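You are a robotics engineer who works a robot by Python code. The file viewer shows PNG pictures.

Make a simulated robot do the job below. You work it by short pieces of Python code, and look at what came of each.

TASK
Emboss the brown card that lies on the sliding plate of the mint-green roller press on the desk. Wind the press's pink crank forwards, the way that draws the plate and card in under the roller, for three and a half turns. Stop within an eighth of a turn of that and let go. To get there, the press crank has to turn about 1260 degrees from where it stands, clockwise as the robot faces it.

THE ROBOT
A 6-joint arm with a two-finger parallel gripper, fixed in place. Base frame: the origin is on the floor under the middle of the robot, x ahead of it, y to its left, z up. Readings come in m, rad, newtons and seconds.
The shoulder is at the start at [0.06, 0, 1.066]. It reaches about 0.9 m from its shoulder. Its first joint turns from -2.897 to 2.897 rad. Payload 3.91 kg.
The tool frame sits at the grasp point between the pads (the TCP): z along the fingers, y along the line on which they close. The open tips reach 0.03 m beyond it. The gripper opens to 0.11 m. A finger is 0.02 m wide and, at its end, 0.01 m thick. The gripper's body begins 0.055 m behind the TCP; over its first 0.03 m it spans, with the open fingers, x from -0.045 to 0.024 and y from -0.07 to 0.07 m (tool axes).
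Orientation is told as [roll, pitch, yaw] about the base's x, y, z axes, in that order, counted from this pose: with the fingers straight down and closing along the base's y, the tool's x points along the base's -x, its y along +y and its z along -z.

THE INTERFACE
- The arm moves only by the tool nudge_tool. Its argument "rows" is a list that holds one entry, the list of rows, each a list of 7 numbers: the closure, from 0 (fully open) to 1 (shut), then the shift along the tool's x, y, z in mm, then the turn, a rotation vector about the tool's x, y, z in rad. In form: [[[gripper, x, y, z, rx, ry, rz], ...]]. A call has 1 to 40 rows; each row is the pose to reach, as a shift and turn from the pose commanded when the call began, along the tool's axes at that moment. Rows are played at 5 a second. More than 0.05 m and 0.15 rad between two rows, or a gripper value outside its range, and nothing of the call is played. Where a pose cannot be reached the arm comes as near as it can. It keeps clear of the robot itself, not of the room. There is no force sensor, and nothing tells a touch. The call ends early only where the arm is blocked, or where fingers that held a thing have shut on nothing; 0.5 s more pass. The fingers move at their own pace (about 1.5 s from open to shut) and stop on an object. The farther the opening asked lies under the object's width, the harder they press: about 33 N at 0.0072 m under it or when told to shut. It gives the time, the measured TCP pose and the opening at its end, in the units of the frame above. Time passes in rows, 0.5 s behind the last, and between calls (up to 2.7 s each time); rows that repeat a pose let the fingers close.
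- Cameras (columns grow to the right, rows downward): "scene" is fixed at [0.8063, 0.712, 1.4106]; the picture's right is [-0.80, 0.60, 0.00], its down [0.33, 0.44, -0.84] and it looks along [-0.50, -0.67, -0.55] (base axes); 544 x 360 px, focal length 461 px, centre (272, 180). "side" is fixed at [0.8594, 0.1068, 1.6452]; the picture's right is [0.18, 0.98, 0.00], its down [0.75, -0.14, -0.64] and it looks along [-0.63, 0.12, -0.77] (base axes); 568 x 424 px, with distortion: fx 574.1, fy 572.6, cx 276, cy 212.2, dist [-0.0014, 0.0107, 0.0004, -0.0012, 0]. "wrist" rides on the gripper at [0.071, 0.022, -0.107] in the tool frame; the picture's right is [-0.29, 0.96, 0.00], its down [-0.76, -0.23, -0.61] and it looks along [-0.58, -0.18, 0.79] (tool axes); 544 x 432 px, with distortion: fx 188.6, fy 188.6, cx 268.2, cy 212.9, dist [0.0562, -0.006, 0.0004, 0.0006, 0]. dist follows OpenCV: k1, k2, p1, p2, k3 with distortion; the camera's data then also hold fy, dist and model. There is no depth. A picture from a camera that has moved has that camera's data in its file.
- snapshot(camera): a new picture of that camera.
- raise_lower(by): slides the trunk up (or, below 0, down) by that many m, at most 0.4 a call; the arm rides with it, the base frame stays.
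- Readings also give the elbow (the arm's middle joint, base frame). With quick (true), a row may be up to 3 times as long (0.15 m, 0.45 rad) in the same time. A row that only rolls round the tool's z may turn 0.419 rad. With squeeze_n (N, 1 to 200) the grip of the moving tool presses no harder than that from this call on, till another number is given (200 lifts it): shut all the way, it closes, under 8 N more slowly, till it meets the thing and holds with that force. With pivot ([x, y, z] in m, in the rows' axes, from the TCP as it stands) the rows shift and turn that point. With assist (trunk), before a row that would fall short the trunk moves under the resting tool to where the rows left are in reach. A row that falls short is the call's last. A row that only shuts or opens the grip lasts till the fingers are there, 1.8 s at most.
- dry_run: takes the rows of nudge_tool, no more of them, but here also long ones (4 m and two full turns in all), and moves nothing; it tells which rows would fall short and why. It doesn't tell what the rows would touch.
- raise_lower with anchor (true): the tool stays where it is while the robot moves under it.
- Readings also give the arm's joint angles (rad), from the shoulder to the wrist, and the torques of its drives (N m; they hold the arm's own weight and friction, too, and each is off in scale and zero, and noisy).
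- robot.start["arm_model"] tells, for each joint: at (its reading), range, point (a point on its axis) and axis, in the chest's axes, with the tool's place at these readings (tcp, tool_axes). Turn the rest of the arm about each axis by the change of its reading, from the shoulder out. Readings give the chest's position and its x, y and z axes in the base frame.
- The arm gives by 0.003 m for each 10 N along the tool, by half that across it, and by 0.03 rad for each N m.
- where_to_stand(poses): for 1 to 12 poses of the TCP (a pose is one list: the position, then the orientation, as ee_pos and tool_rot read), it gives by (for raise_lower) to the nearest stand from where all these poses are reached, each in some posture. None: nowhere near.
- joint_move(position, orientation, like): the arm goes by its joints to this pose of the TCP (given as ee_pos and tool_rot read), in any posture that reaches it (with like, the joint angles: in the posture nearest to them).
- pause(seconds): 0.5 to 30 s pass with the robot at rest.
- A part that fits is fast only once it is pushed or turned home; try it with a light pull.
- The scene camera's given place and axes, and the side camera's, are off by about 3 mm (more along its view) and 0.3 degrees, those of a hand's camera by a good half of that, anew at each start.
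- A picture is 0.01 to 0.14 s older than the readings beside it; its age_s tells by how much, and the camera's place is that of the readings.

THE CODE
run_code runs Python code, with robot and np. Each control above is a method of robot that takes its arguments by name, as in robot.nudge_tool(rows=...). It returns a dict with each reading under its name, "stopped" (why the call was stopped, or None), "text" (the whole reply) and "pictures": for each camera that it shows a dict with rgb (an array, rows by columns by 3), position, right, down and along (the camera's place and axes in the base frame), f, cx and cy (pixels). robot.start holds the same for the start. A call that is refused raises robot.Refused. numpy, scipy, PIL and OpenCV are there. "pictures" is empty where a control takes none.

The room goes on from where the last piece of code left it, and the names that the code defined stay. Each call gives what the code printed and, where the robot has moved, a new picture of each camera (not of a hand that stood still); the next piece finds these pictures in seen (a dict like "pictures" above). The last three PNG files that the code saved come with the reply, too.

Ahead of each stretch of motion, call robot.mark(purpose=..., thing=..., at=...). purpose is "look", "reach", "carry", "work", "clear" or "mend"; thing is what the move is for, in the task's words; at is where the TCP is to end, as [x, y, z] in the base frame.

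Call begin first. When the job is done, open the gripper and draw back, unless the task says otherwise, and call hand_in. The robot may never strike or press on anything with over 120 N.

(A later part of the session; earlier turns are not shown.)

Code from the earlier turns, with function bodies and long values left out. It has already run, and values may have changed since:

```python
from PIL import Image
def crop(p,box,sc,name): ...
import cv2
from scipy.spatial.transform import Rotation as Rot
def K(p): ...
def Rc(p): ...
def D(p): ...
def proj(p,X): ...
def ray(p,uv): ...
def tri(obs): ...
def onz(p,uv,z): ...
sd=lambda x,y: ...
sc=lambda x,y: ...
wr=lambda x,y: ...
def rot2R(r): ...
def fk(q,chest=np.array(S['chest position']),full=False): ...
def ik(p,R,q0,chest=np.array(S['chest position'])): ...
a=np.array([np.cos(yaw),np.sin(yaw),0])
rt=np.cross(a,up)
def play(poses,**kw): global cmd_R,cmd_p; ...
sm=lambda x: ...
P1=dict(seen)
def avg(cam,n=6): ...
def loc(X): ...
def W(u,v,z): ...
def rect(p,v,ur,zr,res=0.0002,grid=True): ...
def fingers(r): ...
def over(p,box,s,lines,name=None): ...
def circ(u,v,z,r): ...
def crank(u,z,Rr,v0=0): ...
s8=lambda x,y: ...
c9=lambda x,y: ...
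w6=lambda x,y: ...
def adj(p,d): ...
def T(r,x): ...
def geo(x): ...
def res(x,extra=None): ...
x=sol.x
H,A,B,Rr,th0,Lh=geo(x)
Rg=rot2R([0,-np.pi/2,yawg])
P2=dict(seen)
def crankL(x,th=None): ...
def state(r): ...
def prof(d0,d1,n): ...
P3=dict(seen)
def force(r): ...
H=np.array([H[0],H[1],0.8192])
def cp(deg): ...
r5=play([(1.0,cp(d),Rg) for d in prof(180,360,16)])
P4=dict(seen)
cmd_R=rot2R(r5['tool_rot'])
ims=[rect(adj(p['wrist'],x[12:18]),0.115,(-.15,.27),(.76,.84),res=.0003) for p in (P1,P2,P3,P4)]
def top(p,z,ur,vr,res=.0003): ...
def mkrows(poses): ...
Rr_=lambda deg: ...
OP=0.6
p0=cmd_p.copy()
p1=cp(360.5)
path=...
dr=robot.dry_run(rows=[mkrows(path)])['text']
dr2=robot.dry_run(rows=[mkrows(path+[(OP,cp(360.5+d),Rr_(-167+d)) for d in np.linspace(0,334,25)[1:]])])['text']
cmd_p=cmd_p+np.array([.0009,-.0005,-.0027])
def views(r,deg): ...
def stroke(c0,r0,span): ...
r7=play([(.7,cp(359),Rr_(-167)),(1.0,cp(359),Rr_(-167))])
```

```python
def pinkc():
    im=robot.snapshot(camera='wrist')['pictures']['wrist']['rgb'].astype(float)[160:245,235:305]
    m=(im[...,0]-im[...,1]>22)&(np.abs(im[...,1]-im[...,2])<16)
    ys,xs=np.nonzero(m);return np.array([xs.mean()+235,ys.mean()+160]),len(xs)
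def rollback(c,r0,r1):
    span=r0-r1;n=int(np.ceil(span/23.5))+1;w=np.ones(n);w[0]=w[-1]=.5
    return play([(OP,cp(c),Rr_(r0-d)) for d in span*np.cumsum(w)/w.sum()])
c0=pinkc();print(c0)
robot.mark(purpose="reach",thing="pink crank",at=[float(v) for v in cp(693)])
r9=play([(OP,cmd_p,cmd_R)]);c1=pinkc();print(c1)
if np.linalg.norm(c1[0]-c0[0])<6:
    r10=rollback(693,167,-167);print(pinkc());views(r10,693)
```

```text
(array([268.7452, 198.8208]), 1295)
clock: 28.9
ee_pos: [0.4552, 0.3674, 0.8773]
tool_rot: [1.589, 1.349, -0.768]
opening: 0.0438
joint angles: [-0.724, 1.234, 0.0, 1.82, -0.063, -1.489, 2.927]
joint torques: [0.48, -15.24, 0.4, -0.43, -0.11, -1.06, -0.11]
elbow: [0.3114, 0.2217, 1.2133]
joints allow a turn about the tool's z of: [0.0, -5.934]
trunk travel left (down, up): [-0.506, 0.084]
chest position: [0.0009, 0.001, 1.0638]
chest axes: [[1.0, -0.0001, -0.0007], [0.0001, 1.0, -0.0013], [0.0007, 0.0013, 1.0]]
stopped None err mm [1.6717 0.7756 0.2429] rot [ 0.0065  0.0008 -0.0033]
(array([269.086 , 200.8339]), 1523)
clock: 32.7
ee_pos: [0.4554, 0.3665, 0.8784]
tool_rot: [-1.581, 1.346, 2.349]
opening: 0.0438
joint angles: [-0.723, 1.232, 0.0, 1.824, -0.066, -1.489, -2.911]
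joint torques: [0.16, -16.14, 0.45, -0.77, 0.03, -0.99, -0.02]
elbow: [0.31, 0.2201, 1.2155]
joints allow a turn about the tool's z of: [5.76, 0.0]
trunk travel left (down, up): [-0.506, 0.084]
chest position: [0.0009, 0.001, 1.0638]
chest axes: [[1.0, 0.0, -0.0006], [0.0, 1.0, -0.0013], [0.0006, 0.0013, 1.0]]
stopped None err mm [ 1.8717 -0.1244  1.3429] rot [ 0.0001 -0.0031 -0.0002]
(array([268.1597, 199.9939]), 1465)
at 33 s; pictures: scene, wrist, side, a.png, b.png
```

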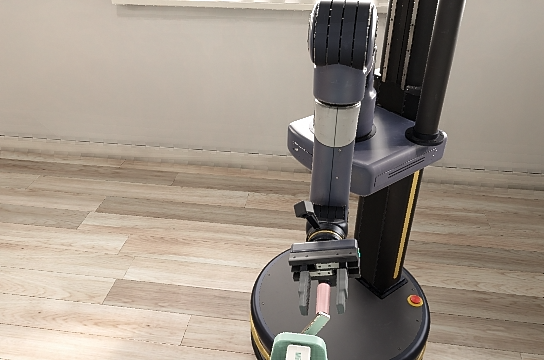

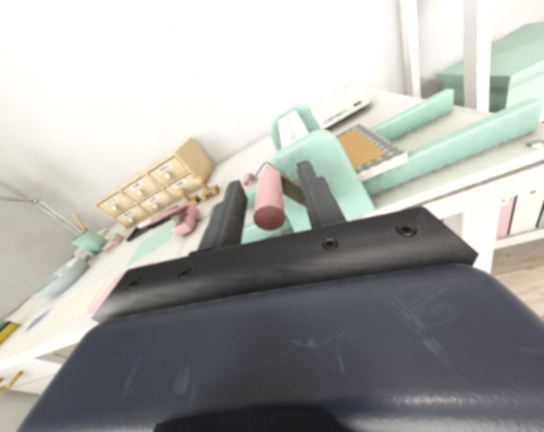

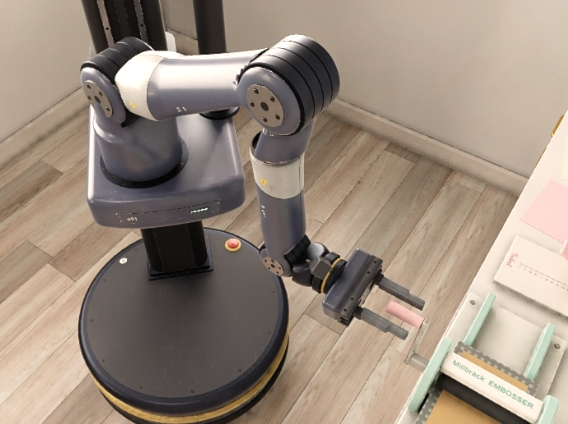

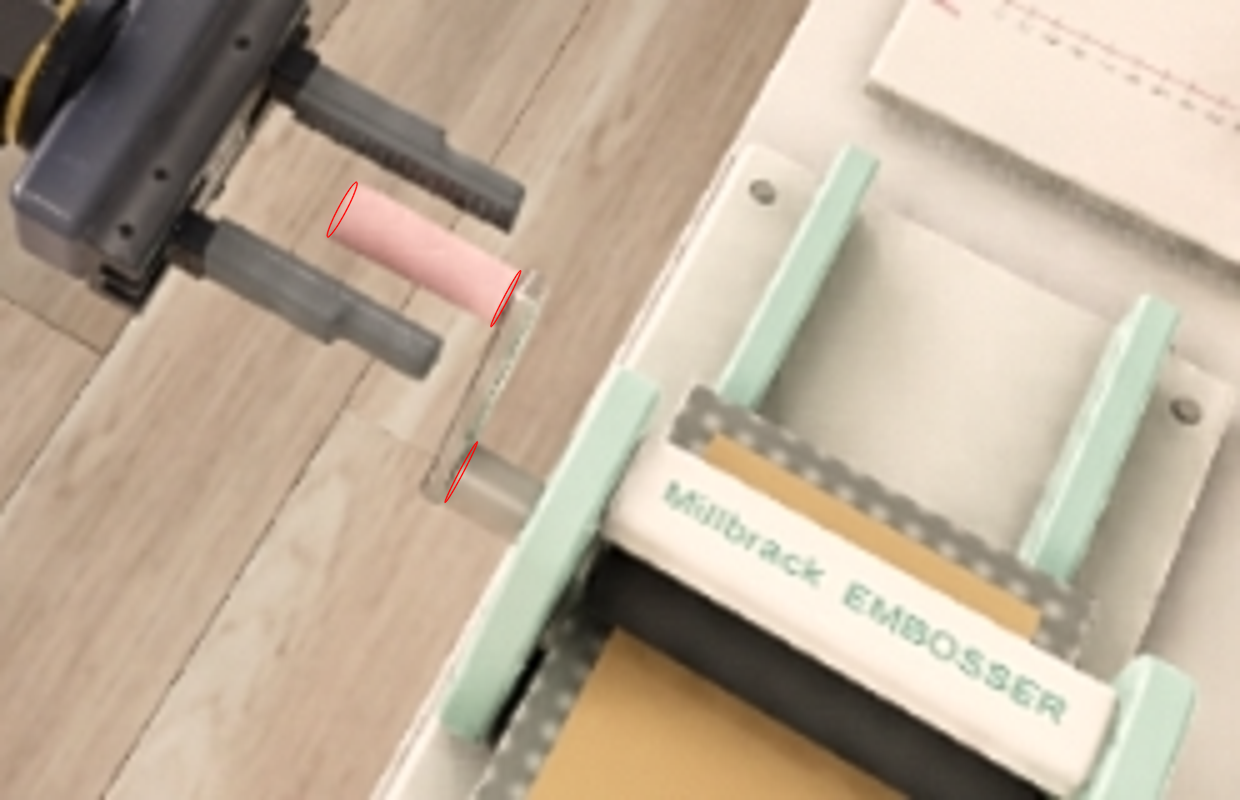

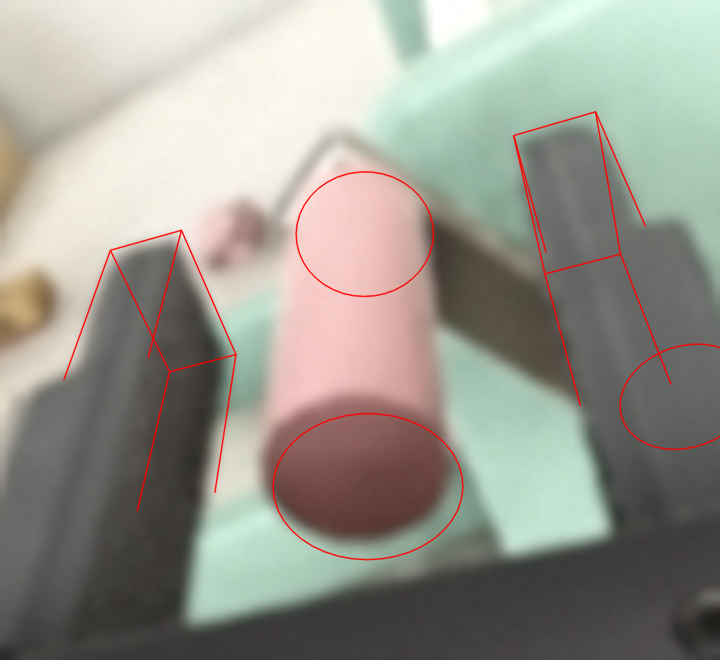

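```python
r11=play([(1.0,cmd_p,cmd_R)]);state(r11);print(force(r11))
if r11['stopped'] is None and 0.016<r11['opening']<0.022:
    r12=stroke(693,-167,334);views(r12,1027);print(pinkc())
```

```text
clock: 33.5
ee_pos: [0.4552, 0.3669, 0.8788]
tool_rot: [-1.574, 1.345, 2.356]
opening: 0.0186
joint angles: [-0.724, 1.229, 0.0, 1.826, -0.063, -1.485, -2.909]
joint torques: [0.43, -15.64, 0.19, -0.37, 0.03, -0.91, -0.09]
elbow: [0.3104, 0.2235, 1.2175]
joints allow a turn about the tool's z of: [5.76, 0.0]
trunk travel left (down, up): [-0.506, 0.084]
chest position: [0.0008, 0.001, 1.0638]
chest axes: [[1.0, 0.0, -0.0006], [0.0, 1.0, -0.0013], [0.0006, 0.0013, 1.0]]
stopped None err mm [1.6717 0.2756 1.7429] rot [-0.0003 -0.0013 -0.    ]
angle 334.4801073281599 radius 0.064824558837234 depth 0.016374077484103612 opening 0.0186
Fz~0.6 Flat~0.6 / 0.2
clock: 41.9
ee_pos: [0.438, 0.3822, 0.8604]
tool_rot: [1.584, 1.348, -0.77]
opening: 0.0186
joint angles: [-0.794, 1.283, 0.0, 1.796, 0.007, -1.513, 2.918]
joint torques: [0.98, -16.7, 0.28, -0.04, 0.17, -1.25, -0.12]
elbow: [0.2977, 0.2441, 1.2005]
joints allow a turn about the tool's z of: [0.0, -5.934]
trunk travel left (down, up): [-0.506, 0.084]
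chest position: [0.0009, 0.0012, 1.0638]
chest axes: [[1.0, -0.0001, -0.0007], [0.0001, 1.0, -0.0015], [0.0007, 0.0015, 1.0]]
stopped None err mm [0.0408 0.0974 1.7644] rot [ 0.005   0.0009 -0.0004]
angle 308.22471236702313 radius 0.06480836492082609 depth 0.015097857754417857 opening 0.0186
Fz~-1.0 Flat~1.3 / 1.3
(array([269.1823, 199.3323]), 1240)
at 42 s; pictures: scene, wrist, side, a.png, b.png
```

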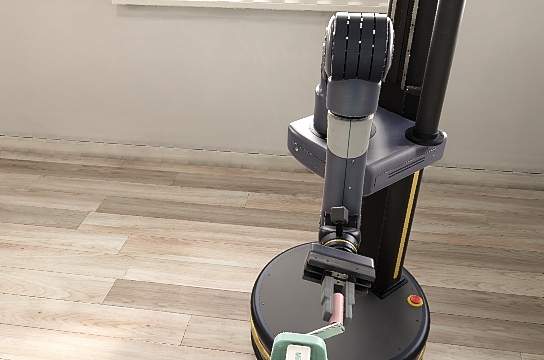

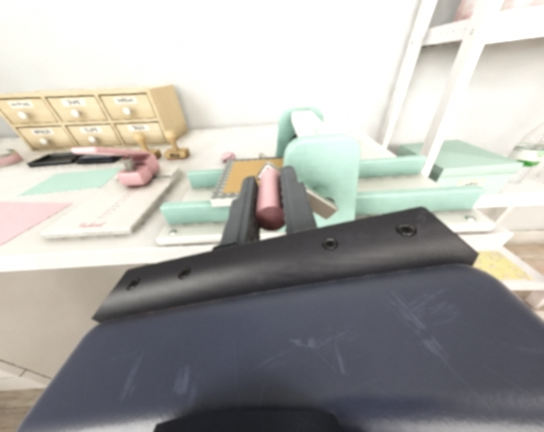

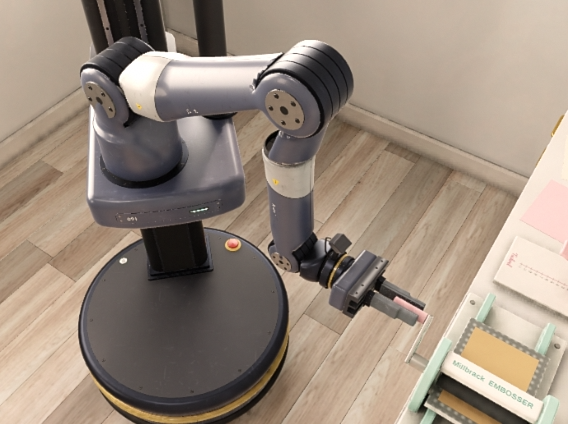

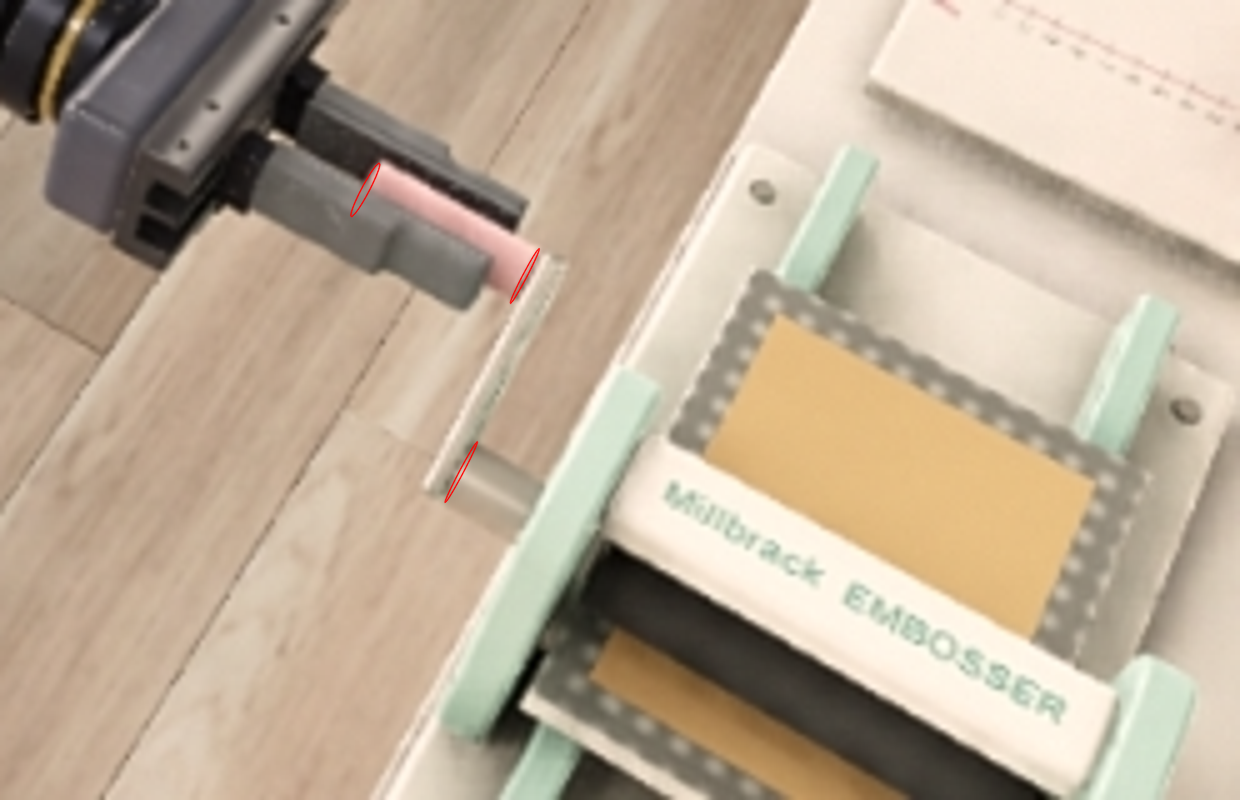

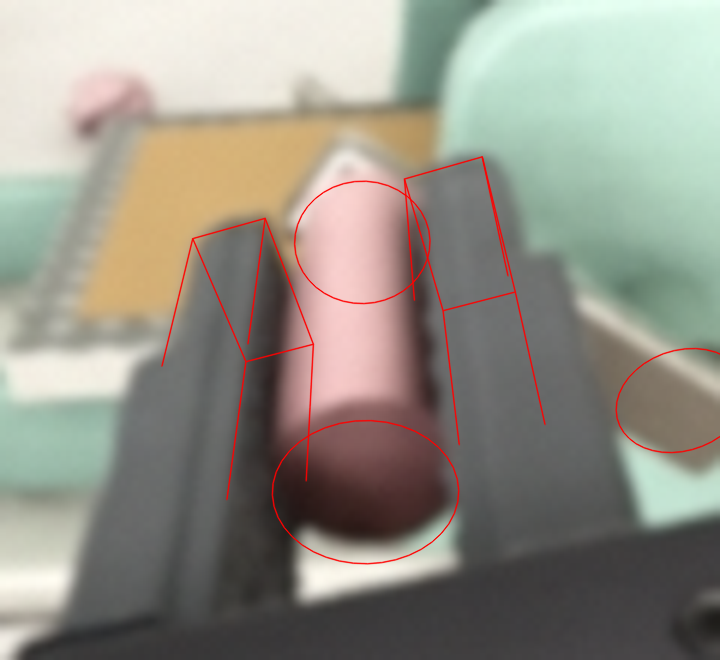

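```python
c0=pinkc()
robot.mark(purpose="reach",thing="pink crank",at=[float(v) for v in cp(1027)])
r13=play([(OP,cmd_p,cmd_R)]);c1=pinkc();print(c0,c1)
assert np.linalg.norm(c1[0]-c0[0])<6
r14=rollback(1027,167,-66);c2=pinkc();print(c2)
assert r14['stopped'] is None and np.linalg.norm(c2[0]-c0[0])<6
r15=play([(1.0,cmd_p,cmd_R)]);state(r15)
assert r15['stopped'] is None and 0.016<r15['opening']<0.022
r16=stroke(1027,-66,233);views(r16,1260);print(pinkc())
```

```text
clock: 42.6
ee_pos: [0.4387, 0.381, 0.8576]
tool_rot: [1.582, 1.348, -0.774]
opening: 0.0438
joint angles: [-0.792, 1.286, 0.0, 1.794, 0.007, -1.513, 2.918]
joint torques: [0.3, -15.88, 0.24, -0.51, -0.08, -1.01, -0.08]
elbow: [0.2985, 0.2427, 1.1957]
joints allow a turn about the tool's z of: [0.0, -5.934]
trunk travel left (down, up): [-0.506, 0.084]
chest position: [0.0009, 0.001, 1.0638]
chest axes: [[1.0, -0.0001, -0.0006], [0.0001, 1.0, -0.0014], [0.0006, 0.0014, 1.0]]
stopped None err mm [ 0.7408 -1.1026 -1.0356] rot [ 0.0047  0.0012 -0.0025]
(array([269.2271, 199.6067]), 1233) (array([270.911, 202.691]), 1259)
clock: 45.4
ee_pos: [0.4392, 0.3809, 0.8574]
tool_rot: [-1.575, -0.419, 2.36]
opening: 0.0438
joint angles: [-0.791, 1.288, 0.0, 1.792, 0.002, -1.513, -1.152]
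joint torques: [0.2, -15.42, 0.28, -0.72, -0.04, -0.92, -0.1]
elbow: [0.3024, 0.2432, 1.1959]
joints allow a turn about the tool's z of: [4.014, -1.745]
trunk travel left (down, up): [-0.506, 0.084]
chest position: [0.0009, 0.001, 1.0638]
chest axes: [[1.0, 0.0, -0.0006], [0.0, 1.0, -0.0013], [0.0006, 0.0013, 1.0]]
stopped None err mm [ 1.2408 -1.2026 -1.2356] rot [ 0.0028 -0.0026 -0.0008]
(array([270.2519, 200.4736]), 1461)
clock: 46.1
ee_pos: [0.439, 0.3812, 0.8572]
tool_rot: [-1.57, -0.415, 2.361]
opening: 0.0189
joint angles: [-0.791, 1.286, 0.0, 1.792, 0.003, -1.511, -1.154]
joint torques: [0.28, -15.61, 0.35, -0.55, -0.02, -0.97, -0.08]
elbow: [0.3024, 0.2432, 1.1959]
joints allow a turn about the tool's z of: [4.014, -1.745]
trunk travel left (down, up): [-0.506, 0.084]
chest position: [0.0008, 0.0011, 1.0638]
chest axes: [[1.0, 0.0, -0.0006], [0.0, 1.0, -0.0014], [0.0006, 0.0014, 1.0]]
stopped None err mm [ 1.0408 -0.9026 -1.4356] rot [-0.0032 -0.0022  0.0022]
angle 306.70363047441606 radius 0.06173914149447938 depth 0.015093717606887363 opening 0.0189
clock: 52.2
ee_pos: [0.4755, 0.3441, 0.7553]
tool_rot: [1.577, 1.348, -0.78]
opening: 0.0189
joint angles: [-0.635, 1.58, 0.0, 1.559, -0.152, -1.569, 2.92]
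joint torques: [-0.81, -17.37, 0.11, 0.13, -0.31, -1.15, -0.22]
elbow: [0.3503, 0.2136, 1.0934]
joints allow a turn about the tool's z of: [0.0, -5.934]
trunk travel left (down, up): [-0.506, 0.084]
chest position: [0.0012, 0.0009, 1.0638]
chest axes: [[1.0, -0.0001, -0.0009], [0.0001, 1.0, -0.0012], [0.0009, 0.0012, 1.0]]
stopped None err mm [ 1.463  -2.1354 -1.3   ] rot [ 0.0039  0.0019 -0.0036]
angle 177.75956237404796 radius 0.0650497256633441 depth 0.01451709792711577 opening 0.0189
Fz~-0.6 Flat~-1.0 / -2.1
(array([268.6431, 196.9293]), 1387)
at 52 s; pictures: scene, wrist, side, a.png, b.png
```

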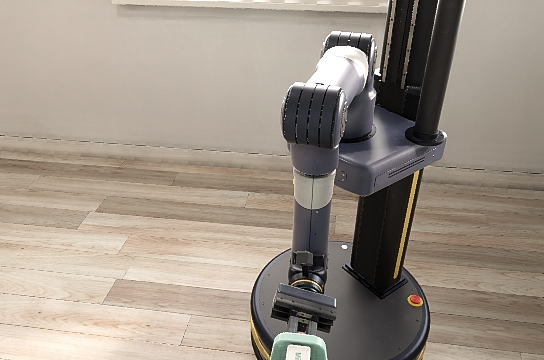

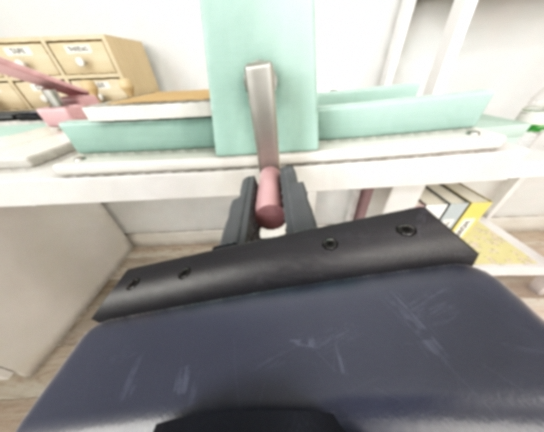

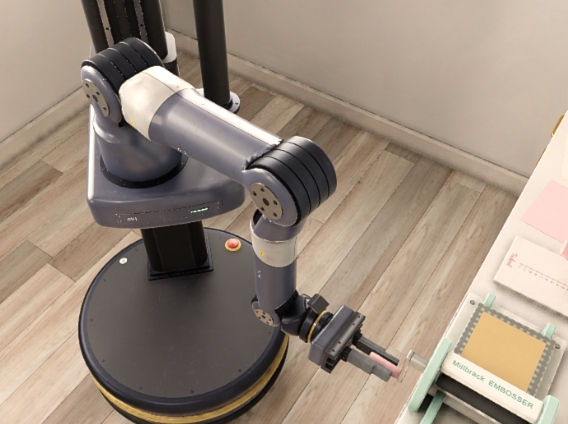

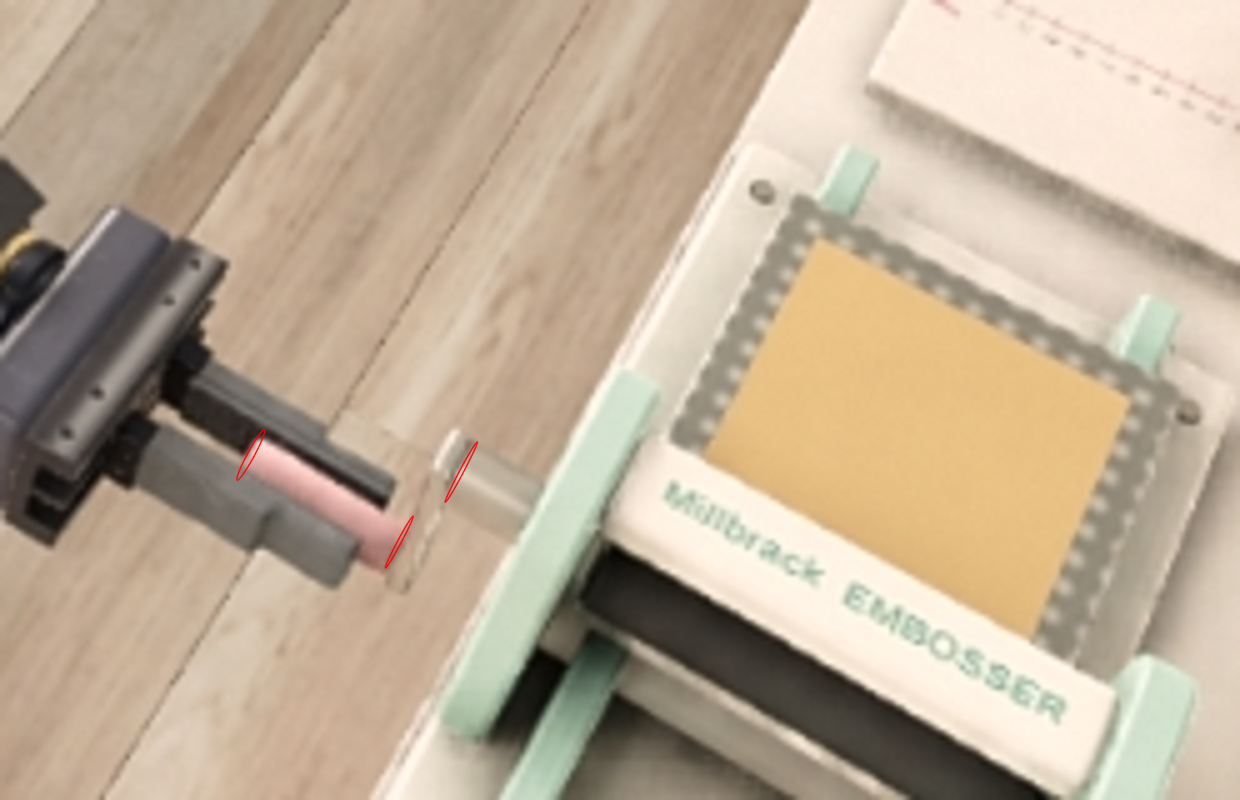

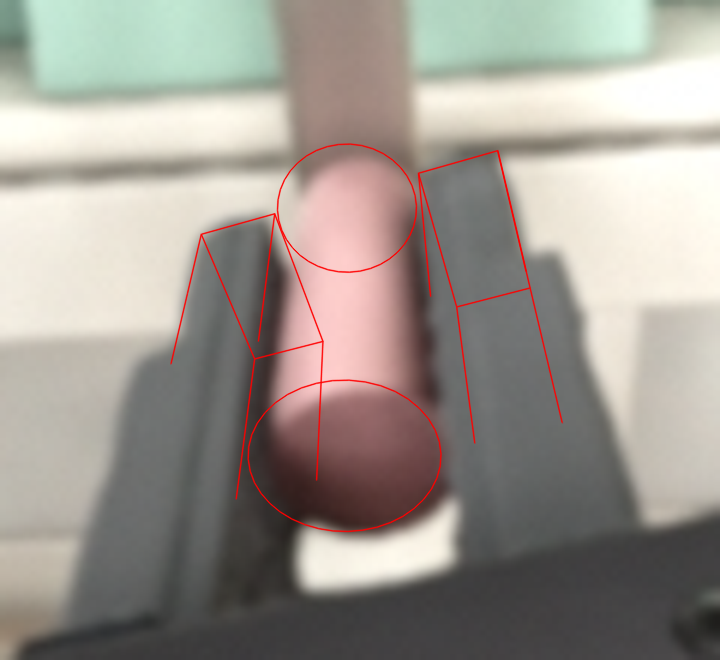

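```python
p0=cmd_p.copy();p1=p0-A*0.09;Rk=cmd_R.copy();N=7
path=[(OP,p0,Rk)]+[(OP*(1-i/N),p0+(p1-p0)*sm(i/N),Rk) for i in range(1,N+1)]
dr=robot.dry_run(rows=[mkrows(path)])['text'];print(dr)
assert 'every row' in dr
robot.mark(purpose="clear",thing="pink crank",at=[float(v) for v in p1])
r17=play(path)
s=robot.snapshot(camera='side')['pictures']['side'];w=robot.snapshot(camera='wrist')['pictures']['wrist']
Image.fromarray(np.vstack([top(adj(p,x[:6]),.806,(-.2,.12),(.08,.18)) for p in (P1['side'],s)])).save('a.png')
Image.fromarray(rect(adj(w,x[12:18]),0.056,(-.08,.08),(.70,.86),res=.00025)).save('b.png')
```

```text
every row is in reach
clock: 55.4
ee_pos: [0.4116, 0.2844, 0.756]
tool_rot: [1.586, 1.345, -0.77]
opening: 0.1097
joint angles: [-0.59, 1.632, 0.0, 1.775, -0.202, -1.836, 2.862]
joint torques: [0.03, -15.06, 0.39, 1.57, -0.04, -0.97, -0.07]
elbow: [0.3622, 0.2033, 1.0698]
joints allow a turn about the tool's z of: [0.0, -5.76]
trunk travel left (down, up): [-0.506, 0.084]
chest position: [0.0009, 0.0008, 1.0638]
chest axes: [[1.0, 0.0, -0.0007], [0.0, 1.0, -0.0011], [0.0007, 0.0011, 1.0]]
stopped None err mm [ 1.016   1.9903 -0.6   ] rot [ 0.0032 -0.0016 -0.0023]
at 55 s; pictures: scene, wrist, side, a.png, b.png
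```

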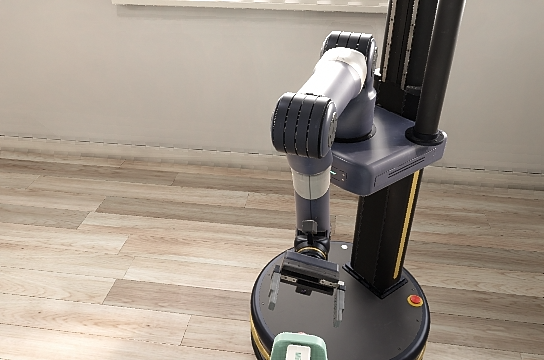

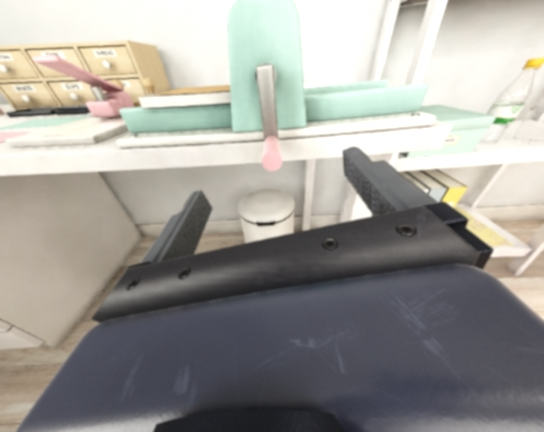

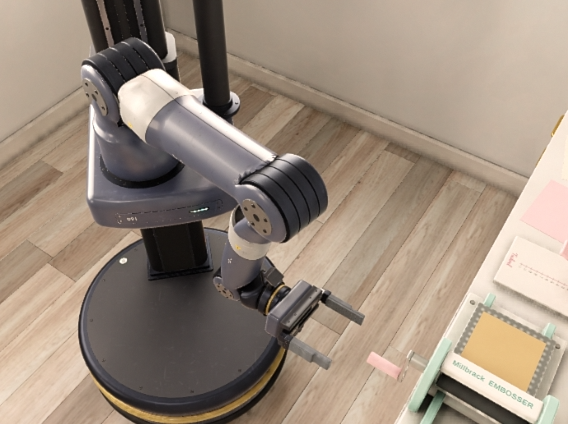

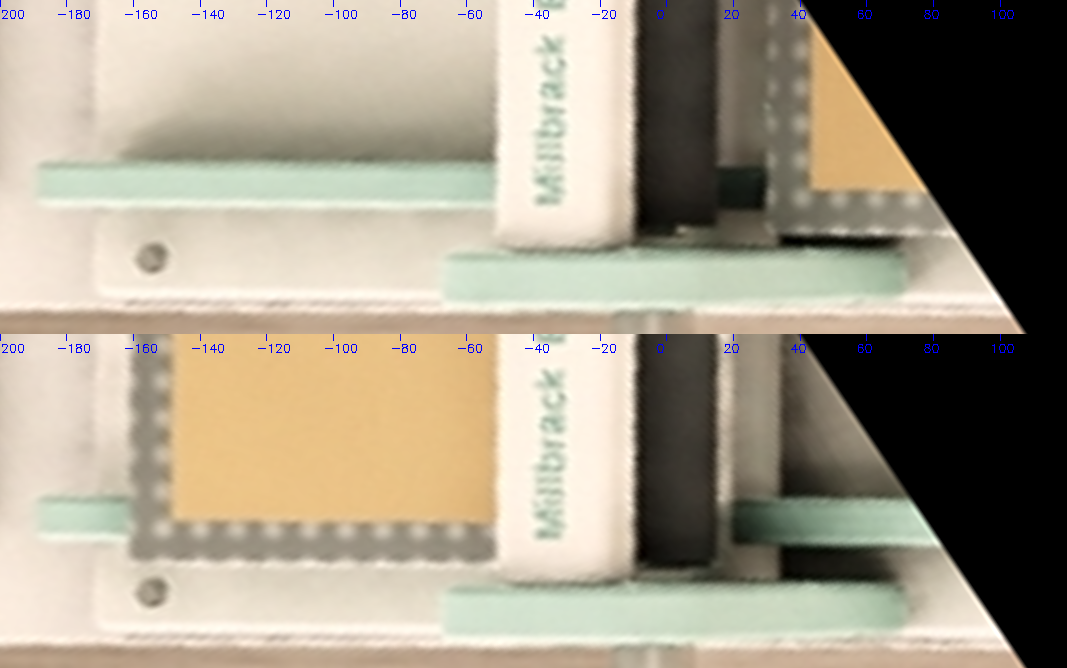

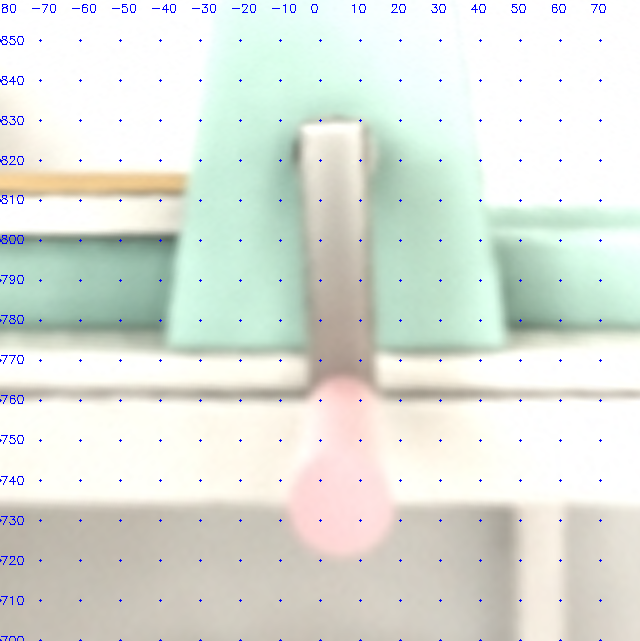

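Request:
hand_in()

```text
Handed in.
```

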